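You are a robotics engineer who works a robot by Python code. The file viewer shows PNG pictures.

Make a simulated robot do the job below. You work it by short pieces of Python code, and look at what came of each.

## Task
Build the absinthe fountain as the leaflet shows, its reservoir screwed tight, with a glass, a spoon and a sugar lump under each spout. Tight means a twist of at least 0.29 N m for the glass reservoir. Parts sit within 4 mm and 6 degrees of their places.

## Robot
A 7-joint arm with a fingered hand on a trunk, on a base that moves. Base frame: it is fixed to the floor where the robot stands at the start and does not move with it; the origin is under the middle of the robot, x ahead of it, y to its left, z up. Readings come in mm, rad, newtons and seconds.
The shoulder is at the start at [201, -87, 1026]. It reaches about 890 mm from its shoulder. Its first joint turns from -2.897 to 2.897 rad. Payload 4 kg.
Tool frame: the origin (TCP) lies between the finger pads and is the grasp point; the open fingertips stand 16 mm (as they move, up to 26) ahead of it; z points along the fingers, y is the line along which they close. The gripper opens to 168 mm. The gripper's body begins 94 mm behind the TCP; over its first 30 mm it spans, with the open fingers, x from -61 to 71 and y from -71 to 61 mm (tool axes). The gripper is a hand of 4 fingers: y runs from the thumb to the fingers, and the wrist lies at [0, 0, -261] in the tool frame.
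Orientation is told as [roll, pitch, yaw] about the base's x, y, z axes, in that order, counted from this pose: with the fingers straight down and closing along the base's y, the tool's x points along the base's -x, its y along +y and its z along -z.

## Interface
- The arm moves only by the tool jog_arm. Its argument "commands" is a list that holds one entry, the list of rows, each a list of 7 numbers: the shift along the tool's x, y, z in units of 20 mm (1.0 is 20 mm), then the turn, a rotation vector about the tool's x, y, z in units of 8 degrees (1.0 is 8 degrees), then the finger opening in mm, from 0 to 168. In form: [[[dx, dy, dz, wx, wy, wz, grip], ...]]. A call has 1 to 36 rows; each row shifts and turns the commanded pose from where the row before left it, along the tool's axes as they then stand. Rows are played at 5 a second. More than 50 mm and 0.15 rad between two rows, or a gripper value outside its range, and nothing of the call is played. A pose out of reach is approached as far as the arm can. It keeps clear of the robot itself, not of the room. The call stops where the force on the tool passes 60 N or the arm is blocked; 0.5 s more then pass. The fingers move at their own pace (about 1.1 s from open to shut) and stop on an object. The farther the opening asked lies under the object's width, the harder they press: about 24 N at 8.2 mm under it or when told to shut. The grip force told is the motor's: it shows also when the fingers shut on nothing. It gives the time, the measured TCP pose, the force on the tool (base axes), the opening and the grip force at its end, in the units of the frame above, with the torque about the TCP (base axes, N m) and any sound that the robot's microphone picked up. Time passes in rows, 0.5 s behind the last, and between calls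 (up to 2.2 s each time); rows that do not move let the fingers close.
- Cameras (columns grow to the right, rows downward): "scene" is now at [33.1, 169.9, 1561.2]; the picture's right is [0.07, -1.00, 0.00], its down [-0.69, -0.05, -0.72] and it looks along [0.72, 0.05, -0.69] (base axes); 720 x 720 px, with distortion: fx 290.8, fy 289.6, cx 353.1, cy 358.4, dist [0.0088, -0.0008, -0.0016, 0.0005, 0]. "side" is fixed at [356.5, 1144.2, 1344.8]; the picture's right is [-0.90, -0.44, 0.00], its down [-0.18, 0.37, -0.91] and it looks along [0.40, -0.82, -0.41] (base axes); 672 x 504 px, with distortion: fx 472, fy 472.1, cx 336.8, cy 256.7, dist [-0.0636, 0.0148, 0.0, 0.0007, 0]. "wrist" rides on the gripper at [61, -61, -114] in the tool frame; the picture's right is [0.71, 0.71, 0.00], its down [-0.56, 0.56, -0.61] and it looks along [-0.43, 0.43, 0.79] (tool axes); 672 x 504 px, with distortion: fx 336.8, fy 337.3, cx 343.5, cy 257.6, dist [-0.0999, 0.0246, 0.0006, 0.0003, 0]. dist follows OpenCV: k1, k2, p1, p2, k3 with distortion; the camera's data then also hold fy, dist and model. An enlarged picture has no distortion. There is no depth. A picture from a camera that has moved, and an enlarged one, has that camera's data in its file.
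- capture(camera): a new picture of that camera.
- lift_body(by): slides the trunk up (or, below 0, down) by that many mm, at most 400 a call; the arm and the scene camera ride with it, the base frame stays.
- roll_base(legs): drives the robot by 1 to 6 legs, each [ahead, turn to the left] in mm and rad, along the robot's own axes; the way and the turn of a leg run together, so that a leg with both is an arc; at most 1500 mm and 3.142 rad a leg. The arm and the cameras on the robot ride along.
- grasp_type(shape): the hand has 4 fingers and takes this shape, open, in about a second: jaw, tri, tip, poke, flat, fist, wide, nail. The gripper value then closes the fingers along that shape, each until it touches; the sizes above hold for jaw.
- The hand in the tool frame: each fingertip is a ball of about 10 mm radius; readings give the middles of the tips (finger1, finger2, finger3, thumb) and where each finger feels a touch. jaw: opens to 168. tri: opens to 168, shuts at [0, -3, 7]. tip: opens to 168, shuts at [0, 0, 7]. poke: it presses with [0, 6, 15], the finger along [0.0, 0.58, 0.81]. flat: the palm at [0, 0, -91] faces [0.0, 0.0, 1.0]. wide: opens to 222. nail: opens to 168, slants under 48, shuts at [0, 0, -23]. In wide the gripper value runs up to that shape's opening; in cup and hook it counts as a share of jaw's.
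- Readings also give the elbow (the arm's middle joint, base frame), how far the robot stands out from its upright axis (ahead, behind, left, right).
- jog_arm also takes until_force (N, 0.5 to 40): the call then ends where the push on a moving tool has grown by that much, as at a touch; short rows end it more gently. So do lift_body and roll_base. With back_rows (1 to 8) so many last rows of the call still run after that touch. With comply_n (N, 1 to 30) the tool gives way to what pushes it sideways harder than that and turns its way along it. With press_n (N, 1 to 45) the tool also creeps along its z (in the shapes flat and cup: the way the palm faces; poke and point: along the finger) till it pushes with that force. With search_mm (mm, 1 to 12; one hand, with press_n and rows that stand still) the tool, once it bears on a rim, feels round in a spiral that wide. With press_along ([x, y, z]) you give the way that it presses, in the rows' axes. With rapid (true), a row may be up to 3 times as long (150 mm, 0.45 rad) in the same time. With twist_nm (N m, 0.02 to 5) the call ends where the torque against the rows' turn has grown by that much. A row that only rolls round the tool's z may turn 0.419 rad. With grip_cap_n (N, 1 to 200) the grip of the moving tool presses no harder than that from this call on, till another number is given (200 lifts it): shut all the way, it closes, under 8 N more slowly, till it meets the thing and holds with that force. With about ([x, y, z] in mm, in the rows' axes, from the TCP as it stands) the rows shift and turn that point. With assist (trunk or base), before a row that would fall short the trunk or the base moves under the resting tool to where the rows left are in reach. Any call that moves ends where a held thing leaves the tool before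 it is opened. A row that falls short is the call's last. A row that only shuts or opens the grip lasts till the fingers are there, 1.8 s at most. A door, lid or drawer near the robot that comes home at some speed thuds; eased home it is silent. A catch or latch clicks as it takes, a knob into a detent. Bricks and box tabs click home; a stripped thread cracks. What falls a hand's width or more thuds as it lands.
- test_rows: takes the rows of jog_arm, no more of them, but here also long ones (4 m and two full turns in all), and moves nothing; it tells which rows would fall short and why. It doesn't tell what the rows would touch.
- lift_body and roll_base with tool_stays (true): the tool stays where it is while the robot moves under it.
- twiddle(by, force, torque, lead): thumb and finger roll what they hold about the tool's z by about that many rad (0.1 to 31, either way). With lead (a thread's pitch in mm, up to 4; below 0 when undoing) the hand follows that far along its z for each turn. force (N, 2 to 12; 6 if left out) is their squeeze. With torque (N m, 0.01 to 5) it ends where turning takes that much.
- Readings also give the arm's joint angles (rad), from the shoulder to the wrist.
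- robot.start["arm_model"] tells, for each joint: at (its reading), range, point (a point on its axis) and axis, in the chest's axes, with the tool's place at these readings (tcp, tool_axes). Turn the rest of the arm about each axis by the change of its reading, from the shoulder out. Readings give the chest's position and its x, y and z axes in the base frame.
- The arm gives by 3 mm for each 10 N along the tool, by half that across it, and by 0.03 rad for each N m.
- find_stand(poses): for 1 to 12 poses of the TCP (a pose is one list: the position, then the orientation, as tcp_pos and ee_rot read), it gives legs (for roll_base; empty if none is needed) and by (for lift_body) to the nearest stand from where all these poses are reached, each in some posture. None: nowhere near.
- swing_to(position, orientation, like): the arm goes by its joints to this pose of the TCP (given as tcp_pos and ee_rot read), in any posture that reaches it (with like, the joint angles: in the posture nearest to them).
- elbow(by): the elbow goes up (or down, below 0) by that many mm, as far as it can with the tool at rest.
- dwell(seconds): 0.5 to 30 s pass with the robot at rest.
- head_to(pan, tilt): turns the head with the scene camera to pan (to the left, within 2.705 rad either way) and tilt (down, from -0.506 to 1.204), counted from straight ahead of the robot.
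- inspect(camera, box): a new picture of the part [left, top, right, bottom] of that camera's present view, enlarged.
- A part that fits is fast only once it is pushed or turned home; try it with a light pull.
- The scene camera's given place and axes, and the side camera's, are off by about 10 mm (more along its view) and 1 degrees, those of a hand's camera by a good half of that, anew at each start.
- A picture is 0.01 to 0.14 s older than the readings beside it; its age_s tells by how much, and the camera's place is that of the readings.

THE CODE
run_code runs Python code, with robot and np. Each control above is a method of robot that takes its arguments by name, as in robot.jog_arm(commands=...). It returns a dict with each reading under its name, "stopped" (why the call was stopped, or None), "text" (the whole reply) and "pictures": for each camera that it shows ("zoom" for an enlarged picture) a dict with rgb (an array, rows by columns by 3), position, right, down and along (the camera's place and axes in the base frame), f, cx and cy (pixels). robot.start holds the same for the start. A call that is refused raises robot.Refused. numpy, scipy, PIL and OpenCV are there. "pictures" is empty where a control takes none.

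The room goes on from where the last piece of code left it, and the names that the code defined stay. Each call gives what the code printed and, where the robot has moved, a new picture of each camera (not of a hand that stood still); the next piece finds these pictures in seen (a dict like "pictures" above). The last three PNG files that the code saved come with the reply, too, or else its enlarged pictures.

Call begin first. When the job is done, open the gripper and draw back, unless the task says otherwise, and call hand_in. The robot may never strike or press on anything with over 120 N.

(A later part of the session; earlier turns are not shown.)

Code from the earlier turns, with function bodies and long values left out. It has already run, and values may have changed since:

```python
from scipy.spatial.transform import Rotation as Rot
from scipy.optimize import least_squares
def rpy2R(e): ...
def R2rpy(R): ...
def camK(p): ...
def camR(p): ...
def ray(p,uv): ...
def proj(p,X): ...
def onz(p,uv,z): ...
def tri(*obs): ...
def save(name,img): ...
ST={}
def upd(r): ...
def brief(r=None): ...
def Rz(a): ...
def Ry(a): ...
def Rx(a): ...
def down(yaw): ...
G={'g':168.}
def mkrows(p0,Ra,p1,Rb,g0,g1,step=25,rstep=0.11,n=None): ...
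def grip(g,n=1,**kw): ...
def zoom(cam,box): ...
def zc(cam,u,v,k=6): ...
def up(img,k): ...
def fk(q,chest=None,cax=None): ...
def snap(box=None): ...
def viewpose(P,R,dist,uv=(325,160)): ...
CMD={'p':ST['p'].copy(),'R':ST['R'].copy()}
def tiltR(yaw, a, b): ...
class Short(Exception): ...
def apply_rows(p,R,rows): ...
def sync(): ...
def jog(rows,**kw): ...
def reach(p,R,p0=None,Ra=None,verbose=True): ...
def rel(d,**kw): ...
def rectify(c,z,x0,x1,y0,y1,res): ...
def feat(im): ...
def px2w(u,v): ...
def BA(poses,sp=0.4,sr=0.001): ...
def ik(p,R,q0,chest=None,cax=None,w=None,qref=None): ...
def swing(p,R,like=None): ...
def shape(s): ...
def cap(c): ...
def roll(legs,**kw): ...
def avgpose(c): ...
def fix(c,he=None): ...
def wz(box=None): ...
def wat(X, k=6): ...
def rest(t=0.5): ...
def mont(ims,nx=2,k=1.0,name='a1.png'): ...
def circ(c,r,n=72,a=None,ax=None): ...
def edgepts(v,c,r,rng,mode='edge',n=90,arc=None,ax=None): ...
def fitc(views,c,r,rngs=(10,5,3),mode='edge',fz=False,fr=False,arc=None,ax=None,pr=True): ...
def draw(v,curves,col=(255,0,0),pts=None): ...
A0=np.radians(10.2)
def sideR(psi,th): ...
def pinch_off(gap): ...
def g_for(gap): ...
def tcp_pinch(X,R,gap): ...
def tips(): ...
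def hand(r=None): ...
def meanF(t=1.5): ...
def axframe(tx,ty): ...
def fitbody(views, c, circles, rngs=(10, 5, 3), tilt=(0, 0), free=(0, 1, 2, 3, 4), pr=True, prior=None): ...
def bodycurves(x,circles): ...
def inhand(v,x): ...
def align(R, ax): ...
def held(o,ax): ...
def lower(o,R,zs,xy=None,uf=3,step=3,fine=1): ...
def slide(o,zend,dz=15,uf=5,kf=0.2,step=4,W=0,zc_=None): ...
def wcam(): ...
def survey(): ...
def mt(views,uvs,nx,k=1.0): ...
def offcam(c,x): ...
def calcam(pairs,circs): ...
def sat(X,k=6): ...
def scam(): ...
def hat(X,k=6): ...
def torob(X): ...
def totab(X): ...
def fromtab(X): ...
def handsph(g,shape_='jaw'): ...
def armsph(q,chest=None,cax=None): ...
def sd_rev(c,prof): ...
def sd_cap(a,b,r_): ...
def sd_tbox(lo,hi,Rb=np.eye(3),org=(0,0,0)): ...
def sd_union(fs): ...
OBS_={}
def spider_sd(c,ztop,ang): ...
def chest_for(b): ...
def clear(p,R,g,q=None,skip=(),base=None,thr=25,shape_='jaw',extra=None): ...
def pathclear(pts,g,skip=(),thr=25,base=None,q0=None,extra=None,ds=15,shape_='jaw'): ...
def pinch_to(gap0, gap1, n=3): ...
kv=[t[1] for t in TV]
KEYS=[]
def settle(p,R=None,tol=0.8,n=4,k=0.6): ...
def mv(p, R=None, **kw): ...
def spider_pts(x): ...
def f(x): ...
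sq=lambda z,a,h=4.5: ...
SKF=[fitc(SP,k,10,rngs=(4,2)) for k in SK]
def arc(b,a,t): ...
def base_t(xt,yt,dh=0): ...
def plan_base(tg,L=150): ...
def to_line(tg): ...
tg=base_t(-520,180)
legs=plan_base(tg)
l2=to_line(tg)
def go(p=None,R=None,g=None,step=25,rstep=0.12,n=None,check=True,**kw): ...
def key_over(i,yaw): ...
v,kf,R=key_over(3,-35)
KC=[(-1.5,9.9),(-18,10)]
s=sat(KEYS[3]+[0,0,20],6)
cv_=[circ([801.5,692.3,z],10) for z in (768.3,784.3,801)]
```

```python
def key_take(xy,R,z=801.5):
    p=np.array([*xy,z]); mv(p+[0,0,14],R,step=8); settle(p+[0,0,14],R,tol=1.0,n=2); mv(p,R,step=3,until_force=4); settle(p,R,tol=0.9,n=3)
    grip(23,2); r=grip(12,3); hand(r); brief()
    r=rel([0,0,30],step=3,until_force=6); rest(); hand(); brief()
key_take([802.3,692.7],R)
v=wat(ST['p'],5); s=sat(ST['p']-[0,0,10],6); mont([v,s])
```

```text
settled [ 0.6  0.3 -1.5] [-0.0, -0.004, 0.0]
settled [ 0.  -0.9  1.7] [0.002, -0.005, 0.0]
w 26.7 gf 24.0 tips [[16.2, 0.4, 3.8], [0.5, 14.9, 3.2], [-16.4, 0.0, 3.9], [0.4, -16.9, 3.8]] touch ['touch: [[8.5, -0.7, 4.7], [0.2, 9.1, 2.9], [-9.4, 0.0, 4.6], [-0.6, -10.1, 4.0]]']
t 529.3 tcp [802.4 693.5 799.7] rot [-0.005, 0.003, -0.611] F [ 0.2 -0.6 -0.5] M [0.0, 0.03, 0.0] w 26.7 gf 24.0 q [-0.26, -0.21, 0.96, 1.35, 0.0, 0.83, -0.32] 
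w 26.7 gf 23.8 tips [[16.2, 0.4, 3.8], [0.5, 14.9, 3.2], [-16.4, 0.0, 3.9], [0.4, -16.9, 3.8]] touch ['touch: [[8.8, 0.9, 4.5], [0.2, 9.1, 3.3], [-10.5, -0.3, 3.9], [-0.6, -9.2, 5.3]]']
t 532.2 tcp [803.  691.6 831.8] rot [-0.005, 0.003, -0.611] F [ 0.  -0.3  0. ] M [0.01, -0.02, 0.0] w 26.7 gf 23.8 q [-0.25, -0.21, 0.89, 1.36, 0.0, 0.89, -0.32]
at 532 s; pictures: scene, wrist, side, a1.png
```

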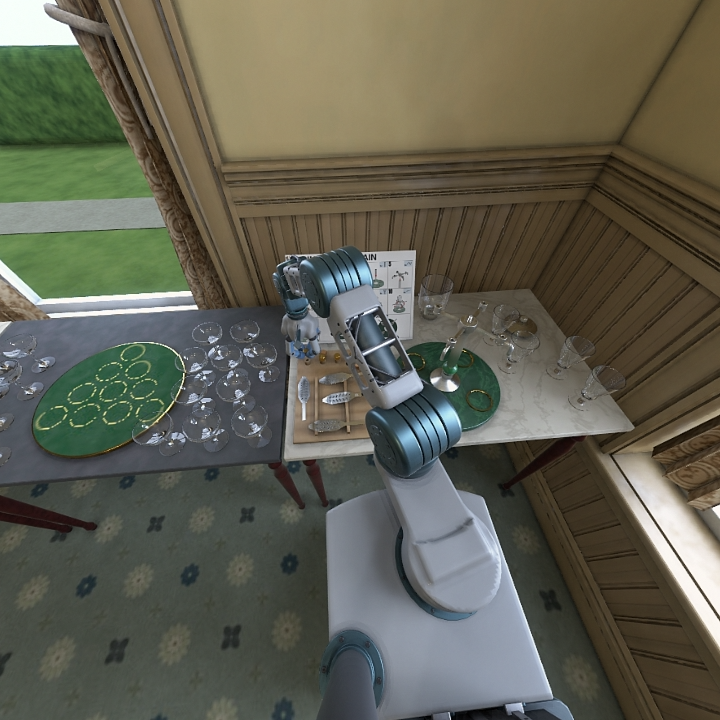

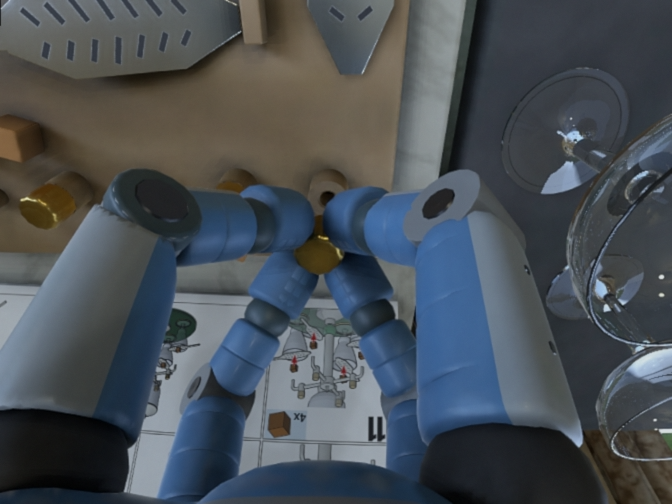

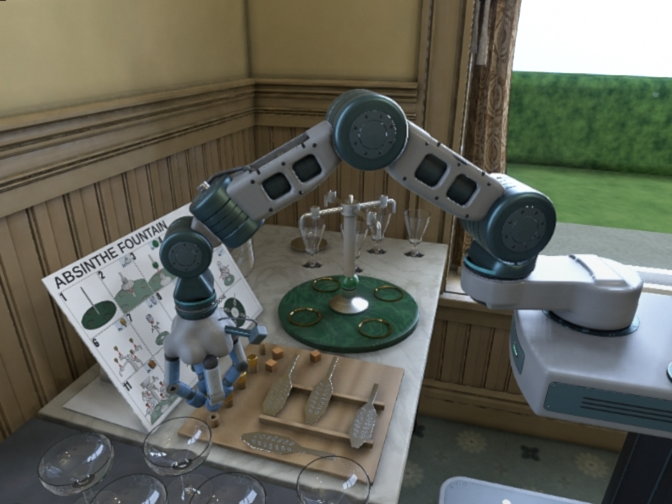

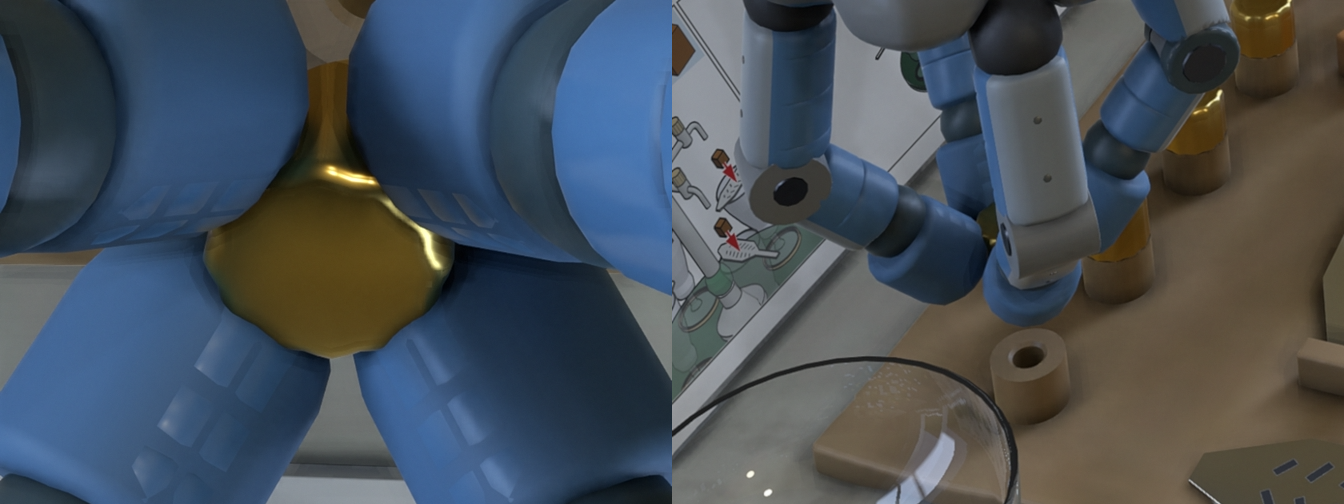

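```python
def key_carry(j,yaw=-35):
    R=down(np.radians(yaw)); S_=SKF[j]; X=ST['p']
    pathclear([(CMD['p'],CMD['R']),([X[0]-15,X[1],1115],R),([S_[0],S_[1],1115],R),([S_[0],S_[1],1053],R)],20,thr=30,skip=('tray','table'),ds=25)
    go([X[0]-5,X[1],900],CMD['R'],step=15); go([X[0]-15,X[1],1115],R); go([S_[0],S_[1],1115],R); go([S_[0],S_[1],1085],R,step=8); settle([S_[0],S_[1],1085],R,tol=1.0); rest(); brief()
    v=wat([S_[0],S_[1],1050],4); s=sat([S_[0],S_[1],1055],6)
    return v,s,R
OBS_.pop('key3')
v,s,R=key_carry(0)
sf=fitbody([v],[*SKF[0][:2],1037],[(0,9.4,None,'edge'),(0,4.6,None,'edge')],free=(0,1),rngs=(10,5,3))
cv_=[circ(sf[:3],9.4),circ(sf[:3],4.6),circ(v['P']-[0,0,30],3.5),circ(v['P']-[0,0,16],9.7),circ(v['P']+[0,0,1],9.7)]
mont([draw(v,cv_),draw(s,cv_)],k=1.3)
```

```text
clear [(2.4, 'spider', 't1'), (22.4, 'key2', 't3')] ikerr 0.0 qend [ 0.43 -0.    0.34  1.47 -0.    1.34 -1.21]
settled [-0.13  0.69 -0.6 ] [0.003, -0.002, -0.003]
t 543.8 tcp [ 831.3  197.7 1085.7] rot [0.0, -0.001, -0.609] F [ 0.9  0.6 -0.5] M [-0.03, 0.03, -0.02] w 26.7 gf 24.4 q [0.8, -0.35, 0.56, 1.0, -1.06, 1.57, -0.16] 
body [ 831.9   198.82 1037.  ] tilt deg [0. 0.] med px 1.0 86
at 544 s; pictures: scene, wrist, side, a1.png
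```

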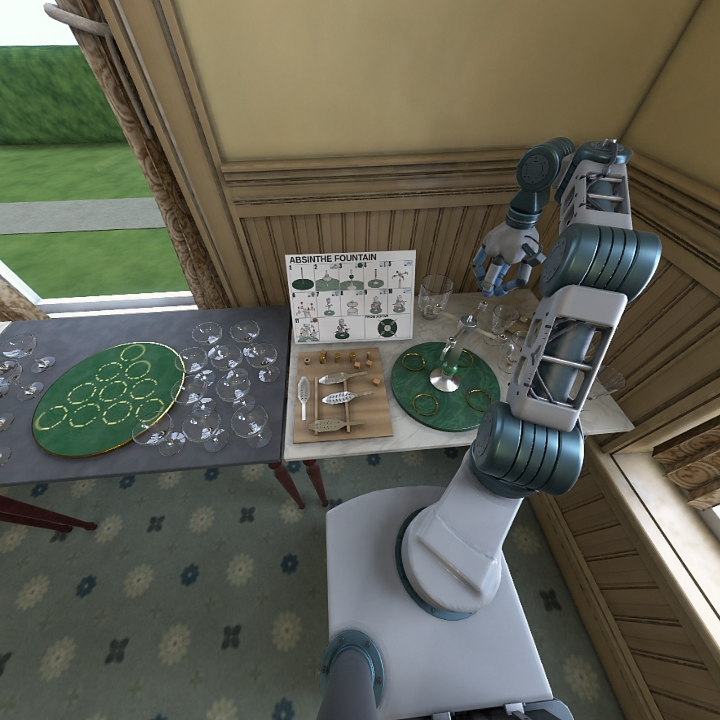

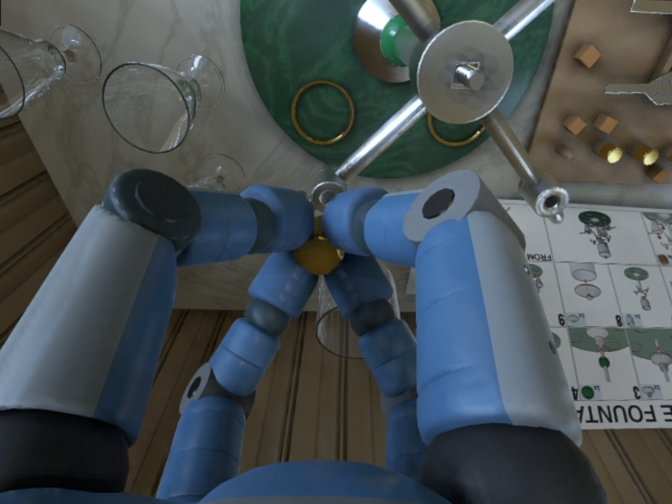

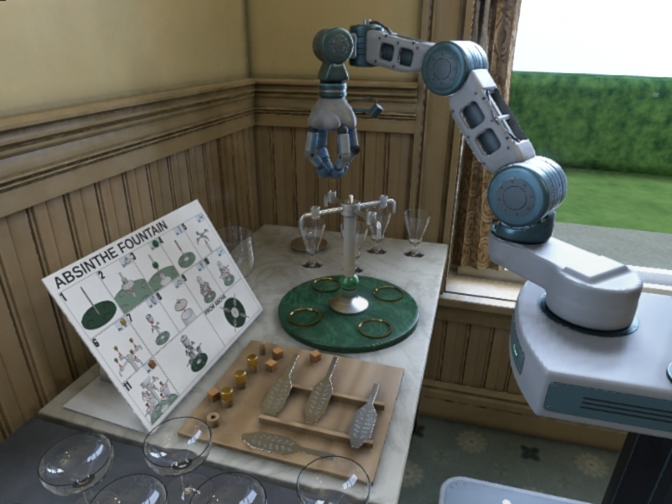

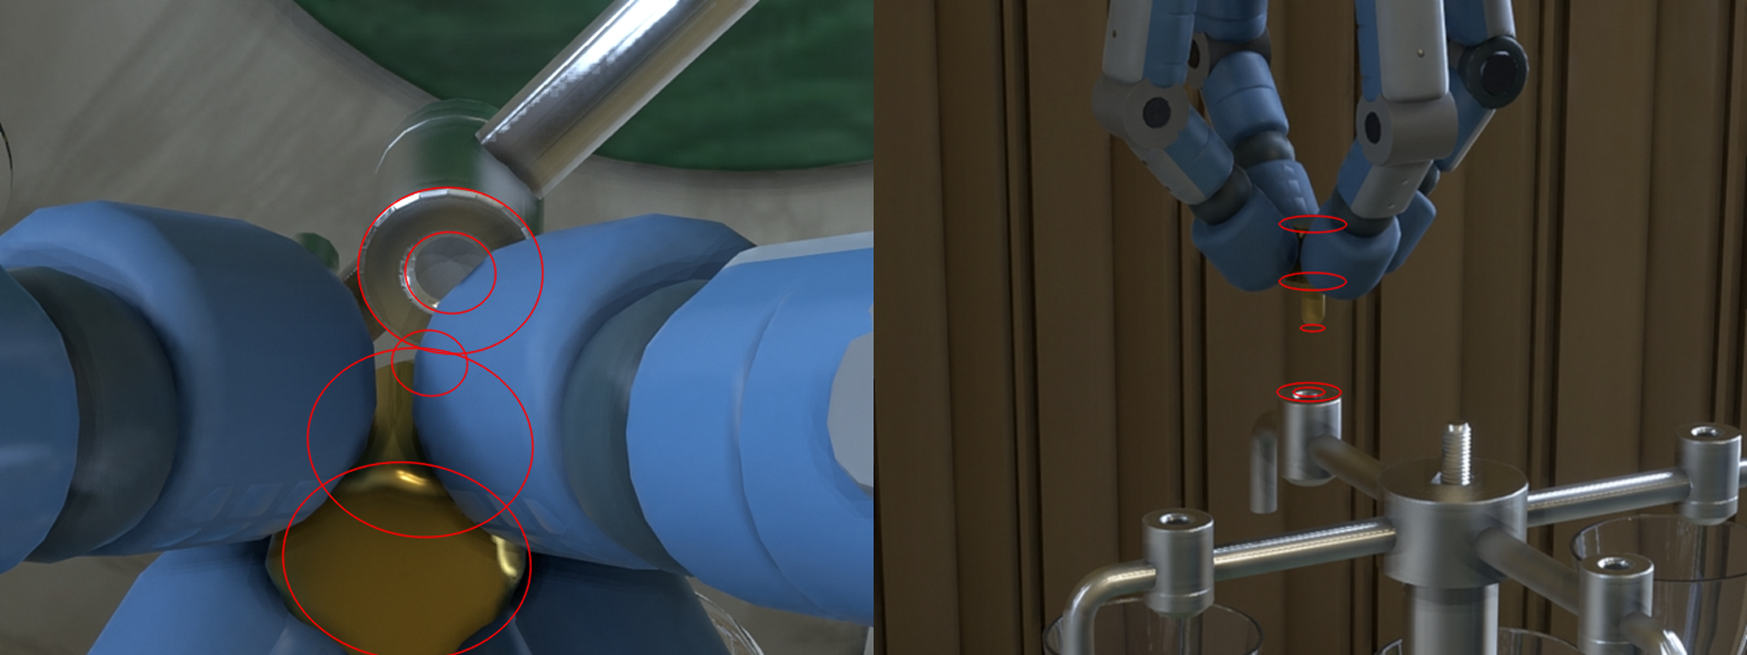

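```python
def key_insert(xy,R):
    # xy: where the TCP must be
    settle([*xy,1070],R,tol=0.6,n=4,k=0.7)
    r=mv([*xy,1058],step=1.5,until_force=2.5); brief()
    if not r['stopped']:
        r=rel([0,0,-9],step=1,until_force=3.5,check=False); brief()
    print(meanF(1.0))
print(v['P'])
key_insert([831.6,199.6],R)
v=wat(ST['p'],4); s=sat([*SKF[0][:2],1050],6); mont([v,s])
```

```text
[ 831.35  197.72 1086.24]
settled [-0.1  0.   0.3] [-0.003, -0.001, -0.001]
t 549.1 tcp [ 833.8  200.1 1056.8] rot [0.002, 0.003, -0.61] F [ 0.  -0.4 -0.5] M [0.0, 0.01, 0.01] w 26.4 gf 23.4 q [0.96, -0.56, 0.71, 0.87, -1.23, 1.57, 0.04] 
t 551.4 tcp [ 833.   201.  1050.6] rot [0.002, 0.003, -0.61] F [-0.3 -0.2 -0.9] M [0.03, 0.0, -0.02] w 26.4 gf 23.7 q [1.03, -0.66, 0.75, 0.83, -1.18, 1.57, 0.03] 
(array([-1.1,  0.9, -0.5]), array([-0.01,  0.02, -0.01]))
at 552 s; pictures: scene, wrist, side, a1.png
```

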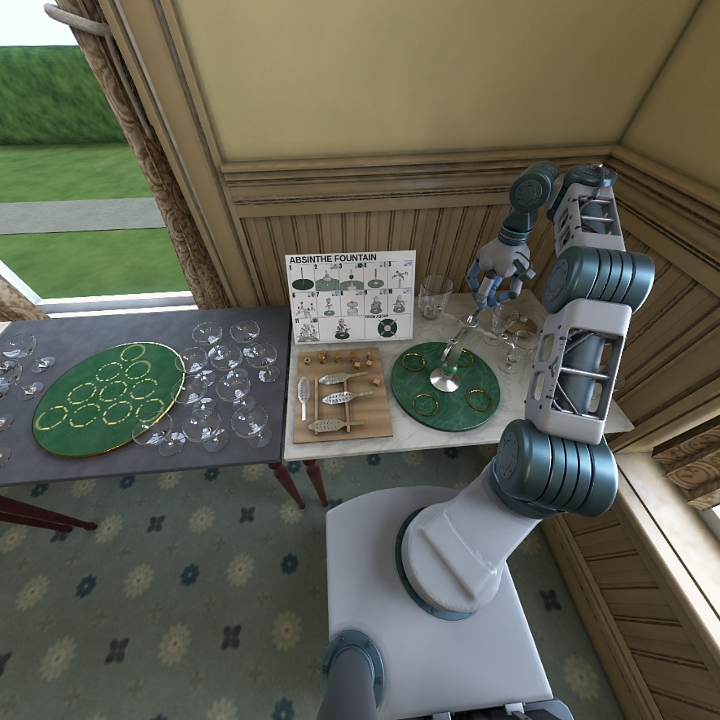

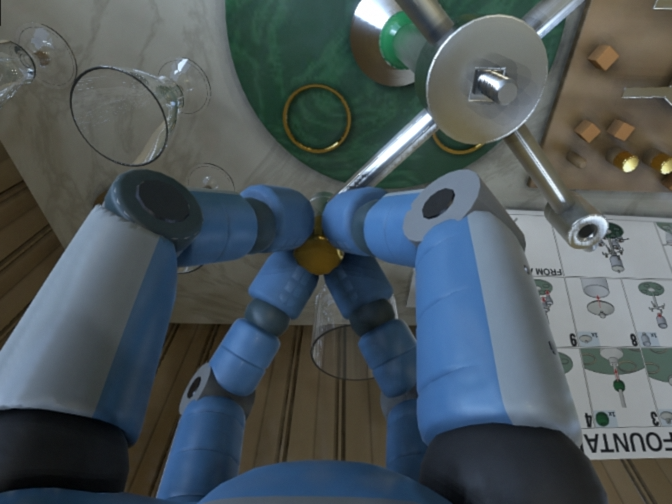

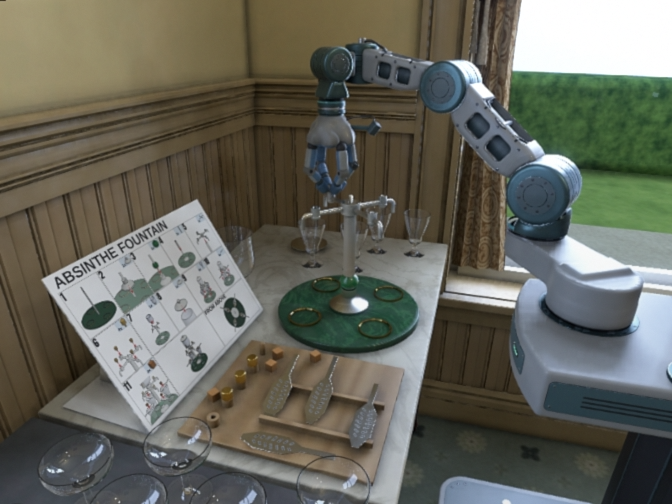

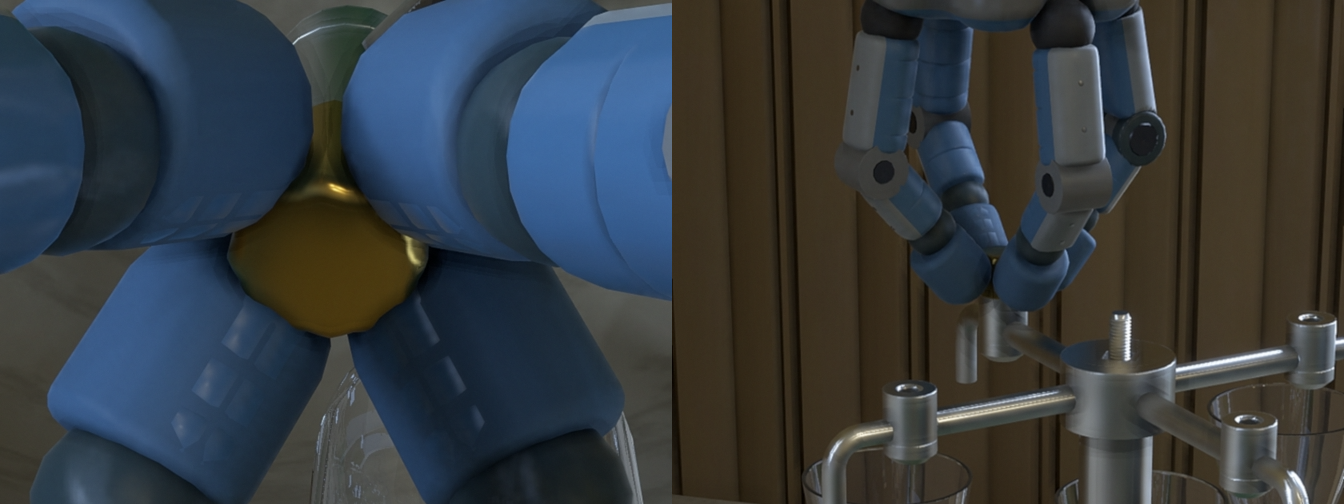

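```python
def key_finish(j):
    r=rel([0,0,-5],step=0.7,until_force=3.5,check=False); brief(); 
    grip(34,2); rel([0,0,45],step=8); rest()
    v=wat([*SKF[j][:2],1045],4); s=sat([*SKF[j][:2],1045],6)
    cv_=[circ([*SKF[j][:2],z],9.6) for z in (1037,1053)]
    return [draw(v,cv_),draw(s,cv_)]
mont(key_finish(0),k=1.2)
OBS_['kk0']=sd_rev([*SKF[0][:2],1037],[(10,0),(10,18)])
```

```text
t 554.5 tcp [ 832.8  200.3 1043.9] rot [0.002, 0.005, -0.61] F [-1.8  0.4  1.4] M [0.03, 0.08, 0.01] w 26.4 gf 24.0 q [1.06, -0.7, 0.78, 0.8, -1.2, 1.57, 0.05]
at 558 s; pictures: scene, wrist, side, a1.png
```

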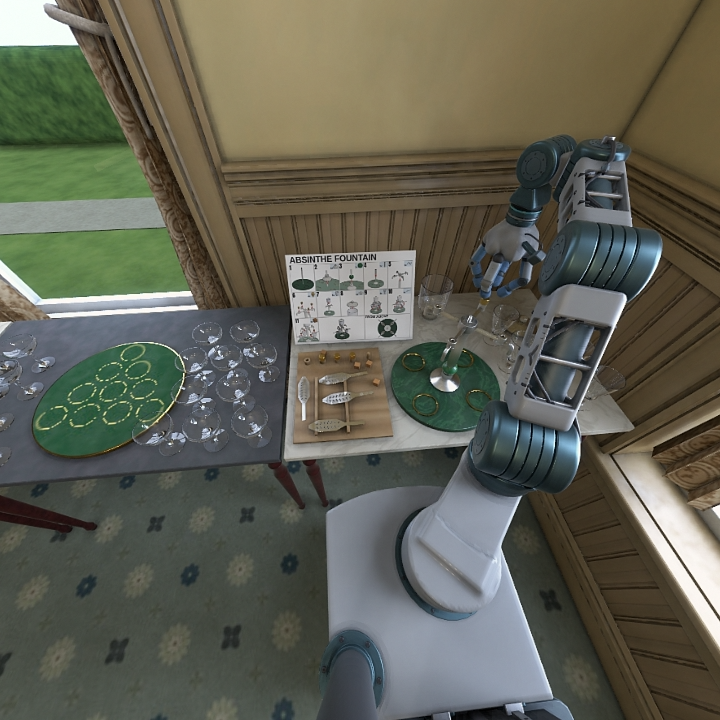

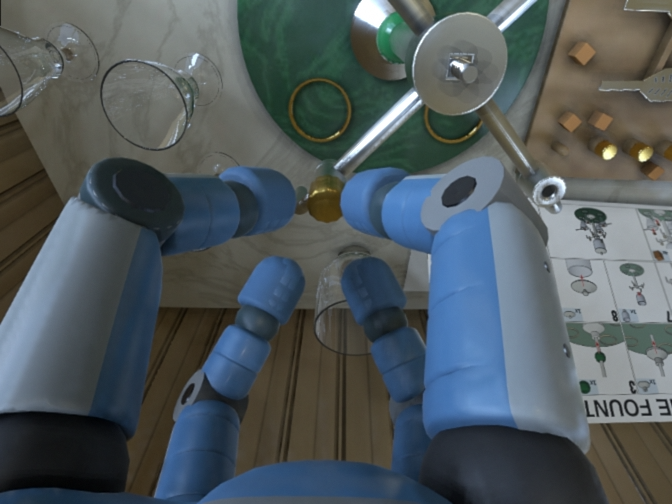

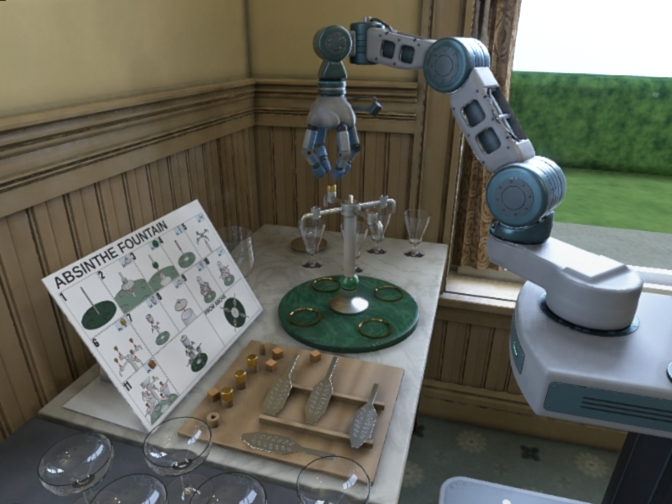

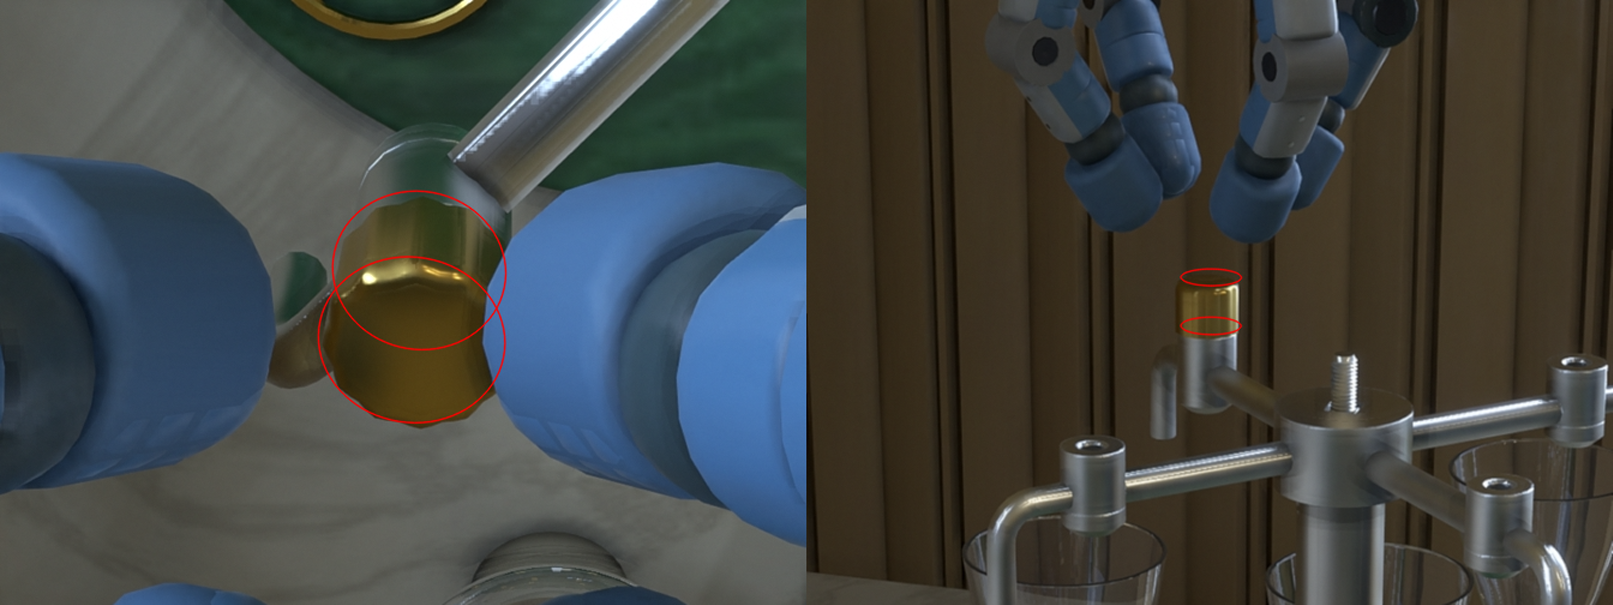

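```python
def nice(p,R,q1=None):
    b=np.array(ST['robot x, y, heading']); w=np.array(p)-R[:,2]*261; j1=b[:2]+60*np.array([np.cos(b[2]),np.sin(b[2])])
    az=np.arctan2(*(w[:2]-j1)[::-1])-b[2]
    q0=np.array([-az if q1 is None else q1,0,0.4,1.4,0,1.2,ST['joint angles'][6]])
    q,e=ik(np.array(p,float),R,q0,w=[3,3,0,0,10,0,0]); return q,e
def key_go(i,yaw,z=801.5,g=32):
    X=KEYS[i]; R=down(np.radians(yaw)); p=np.array([X[0]+0.5,X[1]+0.2,z])
    go([CMD['p'][0],CMD['p'][1],1120],g=g)
    go([X[0]-10,X[1],1110],R); pathclear([(CMD['p'],CMD['R']),(p+[0,0,150],R),(p,R)],g,thr=30,skip=('key%d'%i,'tray','table'),ds=25)
    go(p+[0,0,150],R); go(p+[0,0,45],R,step=15); settle(p+[0,0,45],R,tol=1.2,n=2); rest(); brief()
    v=wat([X[0],X[1],795],5)
    return draw(v,[circ([*p[:2],z],9.7) for z in (784.3,801)],pts=tips()),p,R
im,p,R=key_go(2,-38)
key_take(p[:2],R,z=802); OBS_.pop('key2')
v,s,R=key_carry(1)
sf=fitbody([v],[*SKF[1][:2],1037],[(0,9.4,None,'edge'),(0,4.6,None,'edge')],free=(0,1),rngs=(10,5,3)); print(v['P'])
cv_=[circ(sf[:3],9.4),circ(sf[:3],4.6),circ(v['P']-[0,0,28],3.4),circ(v['P']-[0,0,15],9.7),circ(v['P']+[0,0,1],9.7)]
mont([im,draw(v,cv_),draw(s,cv_)],nx=3,k=0.95)
```

```text
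clear [(1.4, 'lump2', 't2'), (12.7, 'key1', 'f2')] ikerr 0.0 qend [-0.31 -0.03  0.89  1.5  -0.    0.75 -0.38]
settled [ 0.85  2.62 -0.1 ] [0.001, 0.007, 0.005]
t 568.7 tcp [809.4 641.2 846.4] rot [0.003, -0.006, -0.668] F [-0.4  0.3 -0.3] M [-0.01, 0.0, -0.01] w 30.4 gf 0.0 q [-0.3, -0.05, 0.77, 1.53, 0.01, 0.84, -0.38] 
settled [ 0.85 -1.28  0.3 ] [-0.003, 0.001, -0.003]
settled [-0.85 -0.68  1.5 ] [-0.006, 0.002, 0.004]
w 17.8 gf 16.8 tips [[15.5, -0.6, 6.1], [-0.4, 17.5, 5.8], [-15.6, 0.0, 5.8], [0.1, -15.9, 5.6]] touch ['touch: [[10.2, -0.2, 6.2], [0.2, 9.5, 5.6], [-9.8, 0.3, 6.2], [0.0, -9.0, 6.7]]']
t 577.6 tcp [810.8 644.4 800.4] rot [0.006, 0.002, -0.667] F [-0.9 -0.9 -0.7] M [0.0, 0.01, 0.01] w 17.8 gf 16.8 q [-0.3, -0.05, 0.89, 1.51, -0.0, 0.74, -0.38] 
w 17.7 gf 16.7 tips [[15.5, -0.6, 6.1], [0.4, 16.2, 6.1], [-15.6, 0.0, 5.8], [-0.2, -15.8, 5.3]] touch ['touch: [[8.9, -0.3, 6.0], [-0.1, 10.4, 6.0], [-10.5, 0.3, 6.1], [0.6, -8.7, 5.5]]']
t 580.6 tcp [810.4 645.3 829.5] rot [0.006, 0.004, -0.667] F [ 0.8  0.1 -0.6] M [-0.01, 0.01, 0.01] w 17.7 gf 16.7 q [-0.3, -0.05, 0.81, 1.52, -0.0, 0.8, -0.37] 
clear [(2.3, 'spider', 't1'), (23.1, 'key1', 't2'), (25.5, 'lump2', 't2')] ikerr 0.0 qend [ 0.16  0.1   0.19  1.67 -0.    1.28 -1.04]
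settled [ 0.41  0.15 -0.8 ] [0.003, 0.003, -0.002]
t 591.6 tcp [ 809.6  316.2 1085.8] rot [-0.001, -0.004, -0.609] F [ 0.3  0.  -0.4] M [0.03, -0.05, -0.03] w 17.5 gf 16.0 q [0.15, 0.1, 0.18, 1.57, 0.01, 1.4, -1.05] 
body [ 809.74  318.33 1037.  ] tilt deg [0. 0.] med px 0.89 81
[ 810.28  316.45 1086.06]
at 592 s; pictures: scene, wrist, side, a1.png
```

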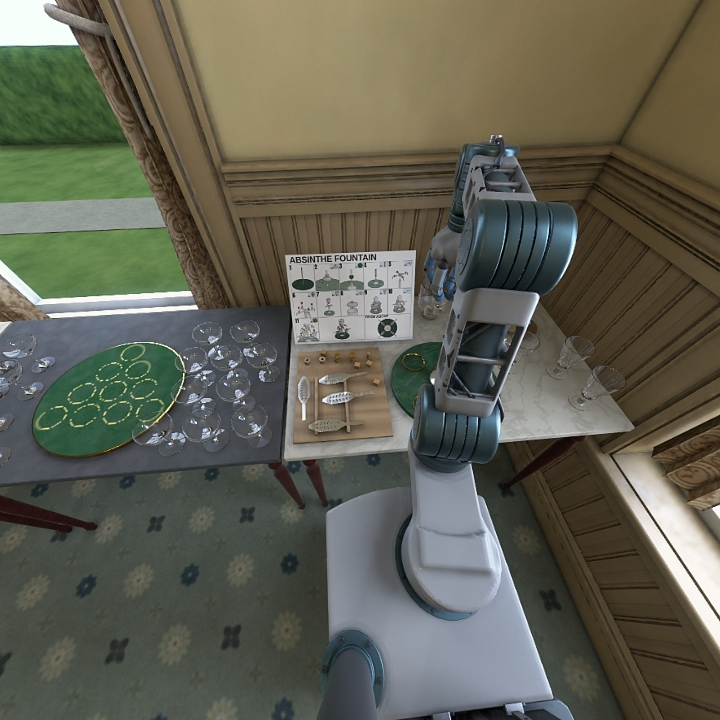

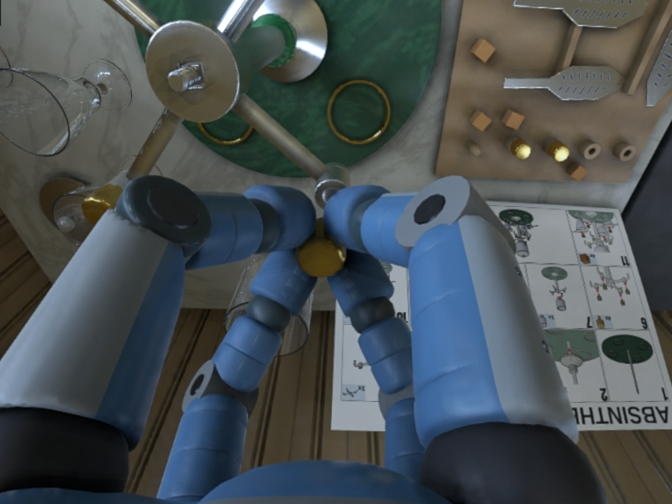

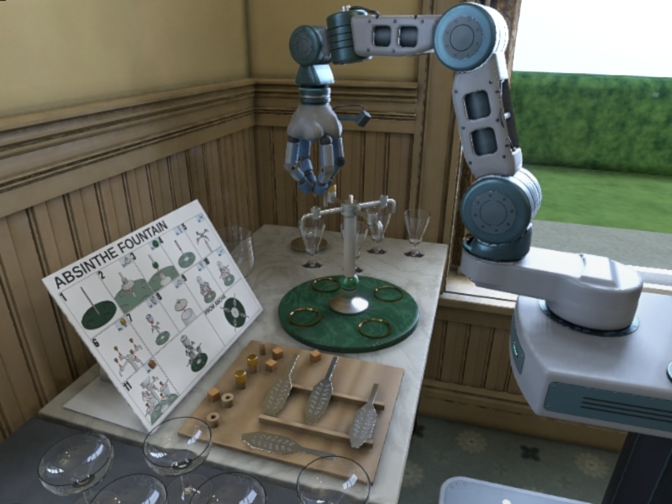

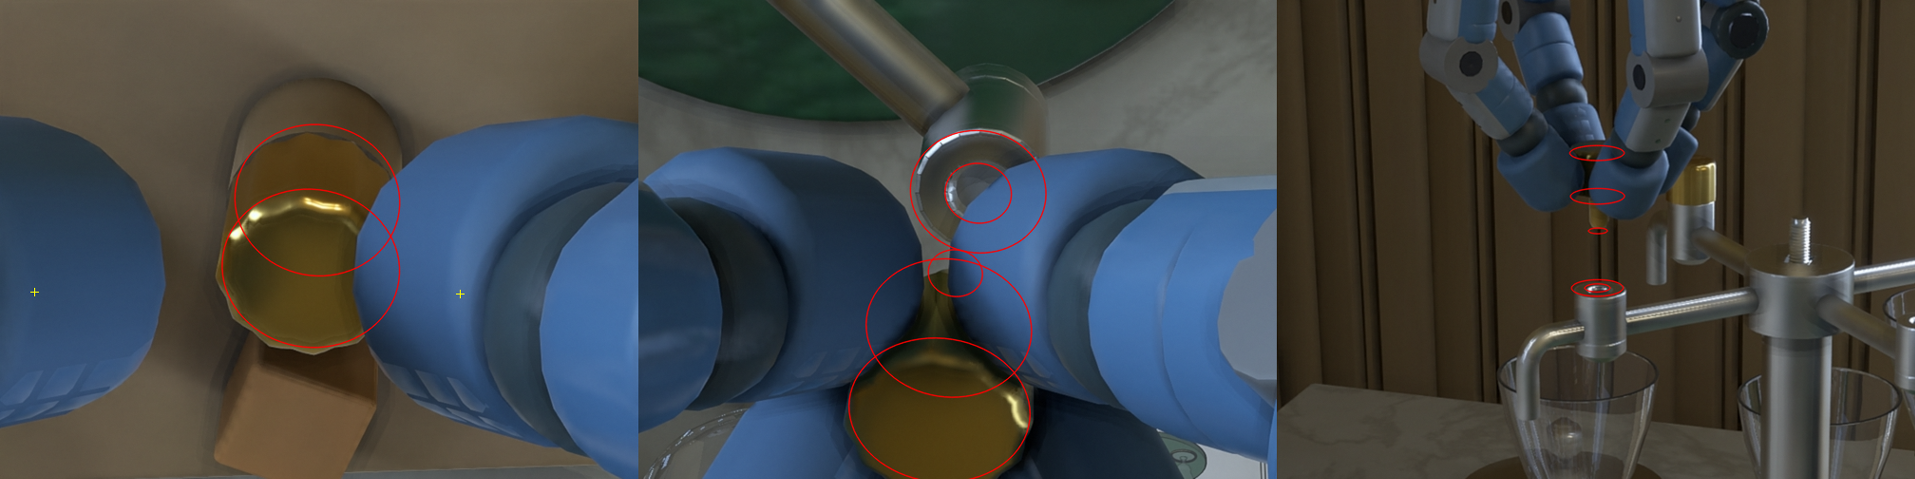

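```python
def key_insert(xy,R,zs=1050.8):
    settle([*xy,1070],R,tol=0.6,n=4,k=0.6)
    r=mv([*xy,1059],step=1.5,until_force=2.0); brief()
    if not r['stopped']:
        r=rel([0,0,zs-ST['p'][2]],step=1,until_force=2.0,check=False); brief()
    print(meanF(1.0))
    return ST['p'][2]<zs+2.5 and abs(ST['force'][2])<2
def key_release(j):
    grip(34,2); rel([0,0,45],step=8); rest()
    v=wat([*SKF[j][:2],1045],4); s=sat([*SKF[j][:2],1045],6)
    cv_=[circ([*SKF[j][:2],z],9.6) for z in (1037,1053)]
    OBS_['kk%d'%j]=sd_rev([*SKF[j][:2],1037],[(10,0),(10,18)])
    return [draw(v,cv_),draw(s,cv_)]
ok=key_insert([809.0,318.4],R); print(ok)
a=[wat(ST['p'],4),sat([*SKF[1][:2],1050],6)]
if ok and ST['force'][2]<0.8: a+=key_release(1)
mont(a)
```

```text
settled [-0.5  0.2 -1.6] [0.001, 0.0, 0.0]
t 598.3 tcp [ 808.7  320.5 1057.9] rot [-0.001, -0.001, -0.611] F [ 0.4 -0.9 -0.1] M [-0.05, 0.06, -0.04] w 17.5 gf 16.2 q [0.15, 0.1, 0.18, 1.66, 0.01, 1.31, -1.04] 
t 600.4 tcp [ 808.6  318.2 1050.9] rot [-0.001, -0.001, -0.611] F [-0.9 -0.3 -0.3] M [0.01, -0.01, 0.02] w 17.5 gf 15.9 q [0.15, 0.1, 0.18, 1.68, 0.01, 1.28, -1.04] 
(array([-0.1, -0.5, -0.1]), array([ 0.02, -0.03,  0.  ]))
True
at 605 s; pictures: scene, wrist, side, a1.png
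```

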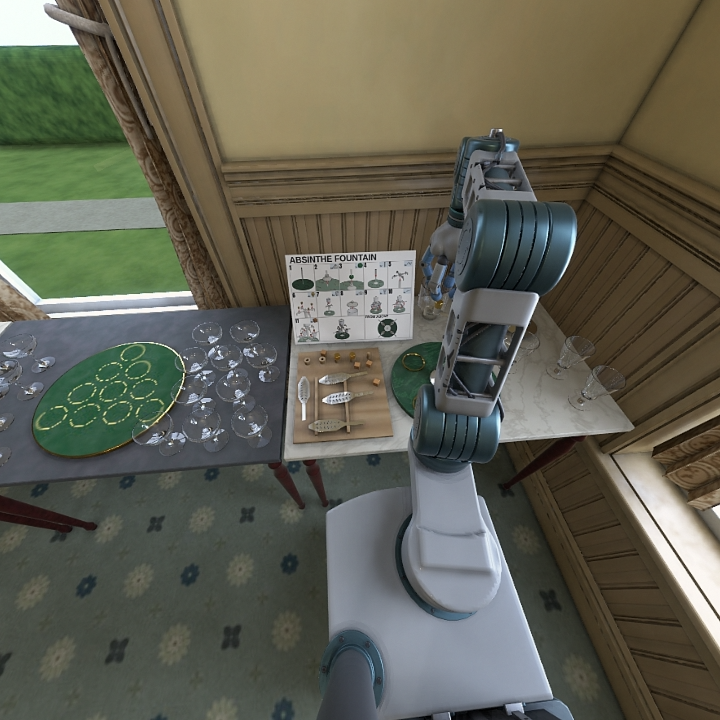

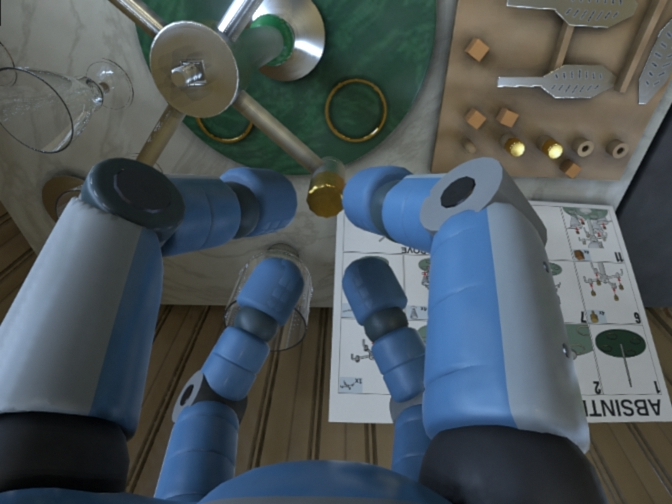

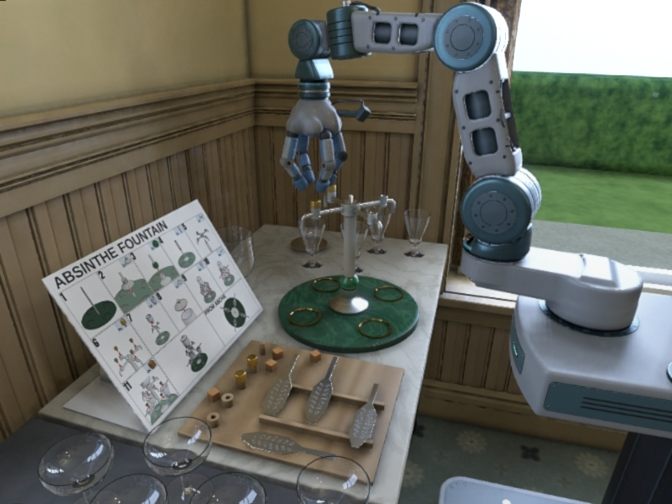

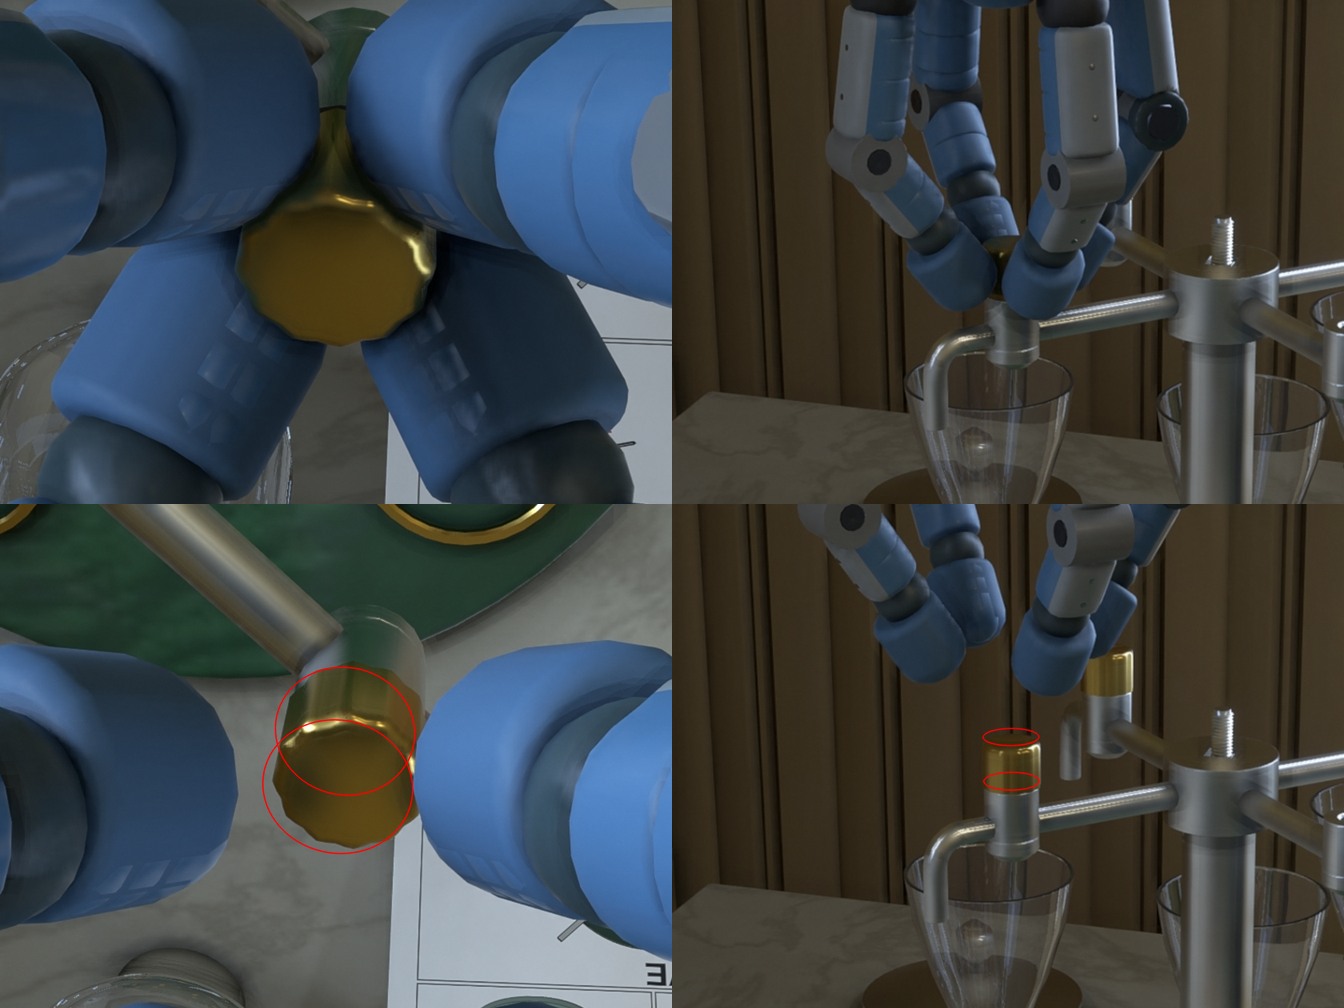

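```python
im,p,R=key_go(1,-35)
key_take(p[:2],R,z=802); OBS_.pop('key1')
def key_look(j):
    v,s,R=key_carry(j)
    sf=fitbody([v],[*SKF[j][:2],1037],[(0,9.4,None,'edge'),(0,4.6,None,'edge')],free=(0,1),rngs=(14,6,3)); print(v['P'])
    cv_=[circ(sf[:3],9.4),circ(sf[:3],4.6),circ(v['P']-[0,0,28],3.4),circ(v['P']-[0,0,15],9.7),circ(v['P']+[0,0,1],9.7)]
    return [draw(v,cv_),draw(s,cv_)],sf,R
a,sf,R=key_look(3)
mont([im]+a,nx=3,k=0.95)
```

```text
clear [(9.6, 'lump2', 't1'), (13.2, 'key0', 'f3'), (24.9, 'lump1', 'f3')] ikerr 0.0 qend [-0.27  0.01  0.84  1.59  0.    0.71 -0.53]
settled [ 0.51  1.01 -0.1 ] [0.002, 0.001, -0.002]
t 614.0 tcp [817.7 594.  846.6] rot [-0.001, -0.002, -0.609] F [ 0.   0.1 -0.6] M [-0.01, -0.02, -0.01] w 32.7 gf 0.1 q [-0.25, -0.01, 0.73, 1.61, 0.0, 0.8, -0.52] 
settled [ 0.71 -0.59  1.2 ] [0.001, 0.001, -0.002]
settled [ 0.41 -0.19  0.5 ] [0.002, 0.001, -0.002]
w 17.7 gf 17.7 tips [[16.3, -0.2, 4.7], [-0.2, 15.7, 5.8], [-16.3, -0.4, 5.9], [-0.2, -15.9, 4.9]] touch ['touch: [[10.1, 0.5, 6.2], [-0.4, 10.5, 5.7], [-9.9, -0.5, 6.0], [0.0, -8.7, 6.3]]']
t 622.5 tcp [817.8 595.2 801.3] rot [-0.001, -0.002, -0.609] F [ 0.1 -0.3 -0.5] M [0.0, 0.0, -0.02] w 17.7 gf 17.7 q [-0.25, -0.01, 0.84, 1.59, 0.0, 0.71, -0.52] 
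w 18.1 gf 18.2 tips [[15.6, 0.2, 6.5], [-0.2, 15.7, 5.8], [-16.3, -0.4, 5.9], [-0.2, -15.9, 4.9]] touch ['touch: [[9.5, -0.5, 6.0], [0.8, 10.2, 6.1], [-9.5, -0.3, 6.0], [-0.5, -10.6, 5.6]]']
t 625.3 tcp [819.6 594.5 831.7] rot [-0.001, -0.002, -0.609] F [-0.1  0.   0.6] M [-0.03, 0.0, -0.01] w 18.1 gf 18.2 q [-0.25, -0.01, 0.77, 1.6, 0.0, 0.78, -0.52] 
clear [(2.4, 'spider', 't3'), (23.5, 'key0', 't2')] ikerr 0.0 qend [ 0.42  0.18 -0.06  1.97 -0.    1.24 -1.38]
settled [-0.71  0.35 -0.6 ] [0.001, 0.002, -0.002]
t 638.3 tcp [ 714.   177.7 1085.6] rot [0.0, -0.002, -0.609] F [ 0.2 -0.6 -0.4] M [-0.01, 0.0, 0.03] w 18.6 gf 18.2 q [0.45, 0.13, -0.08, 1.87, 0.0, 1.35, -1.37] 
body [ 713.86  177.71 1037.  ] tilt deg [0. 0.] med px 1.32 92
[ 713.87  178.03 1085.38]
at 638 s; pictures: scene, wrist, side, a1.png
```

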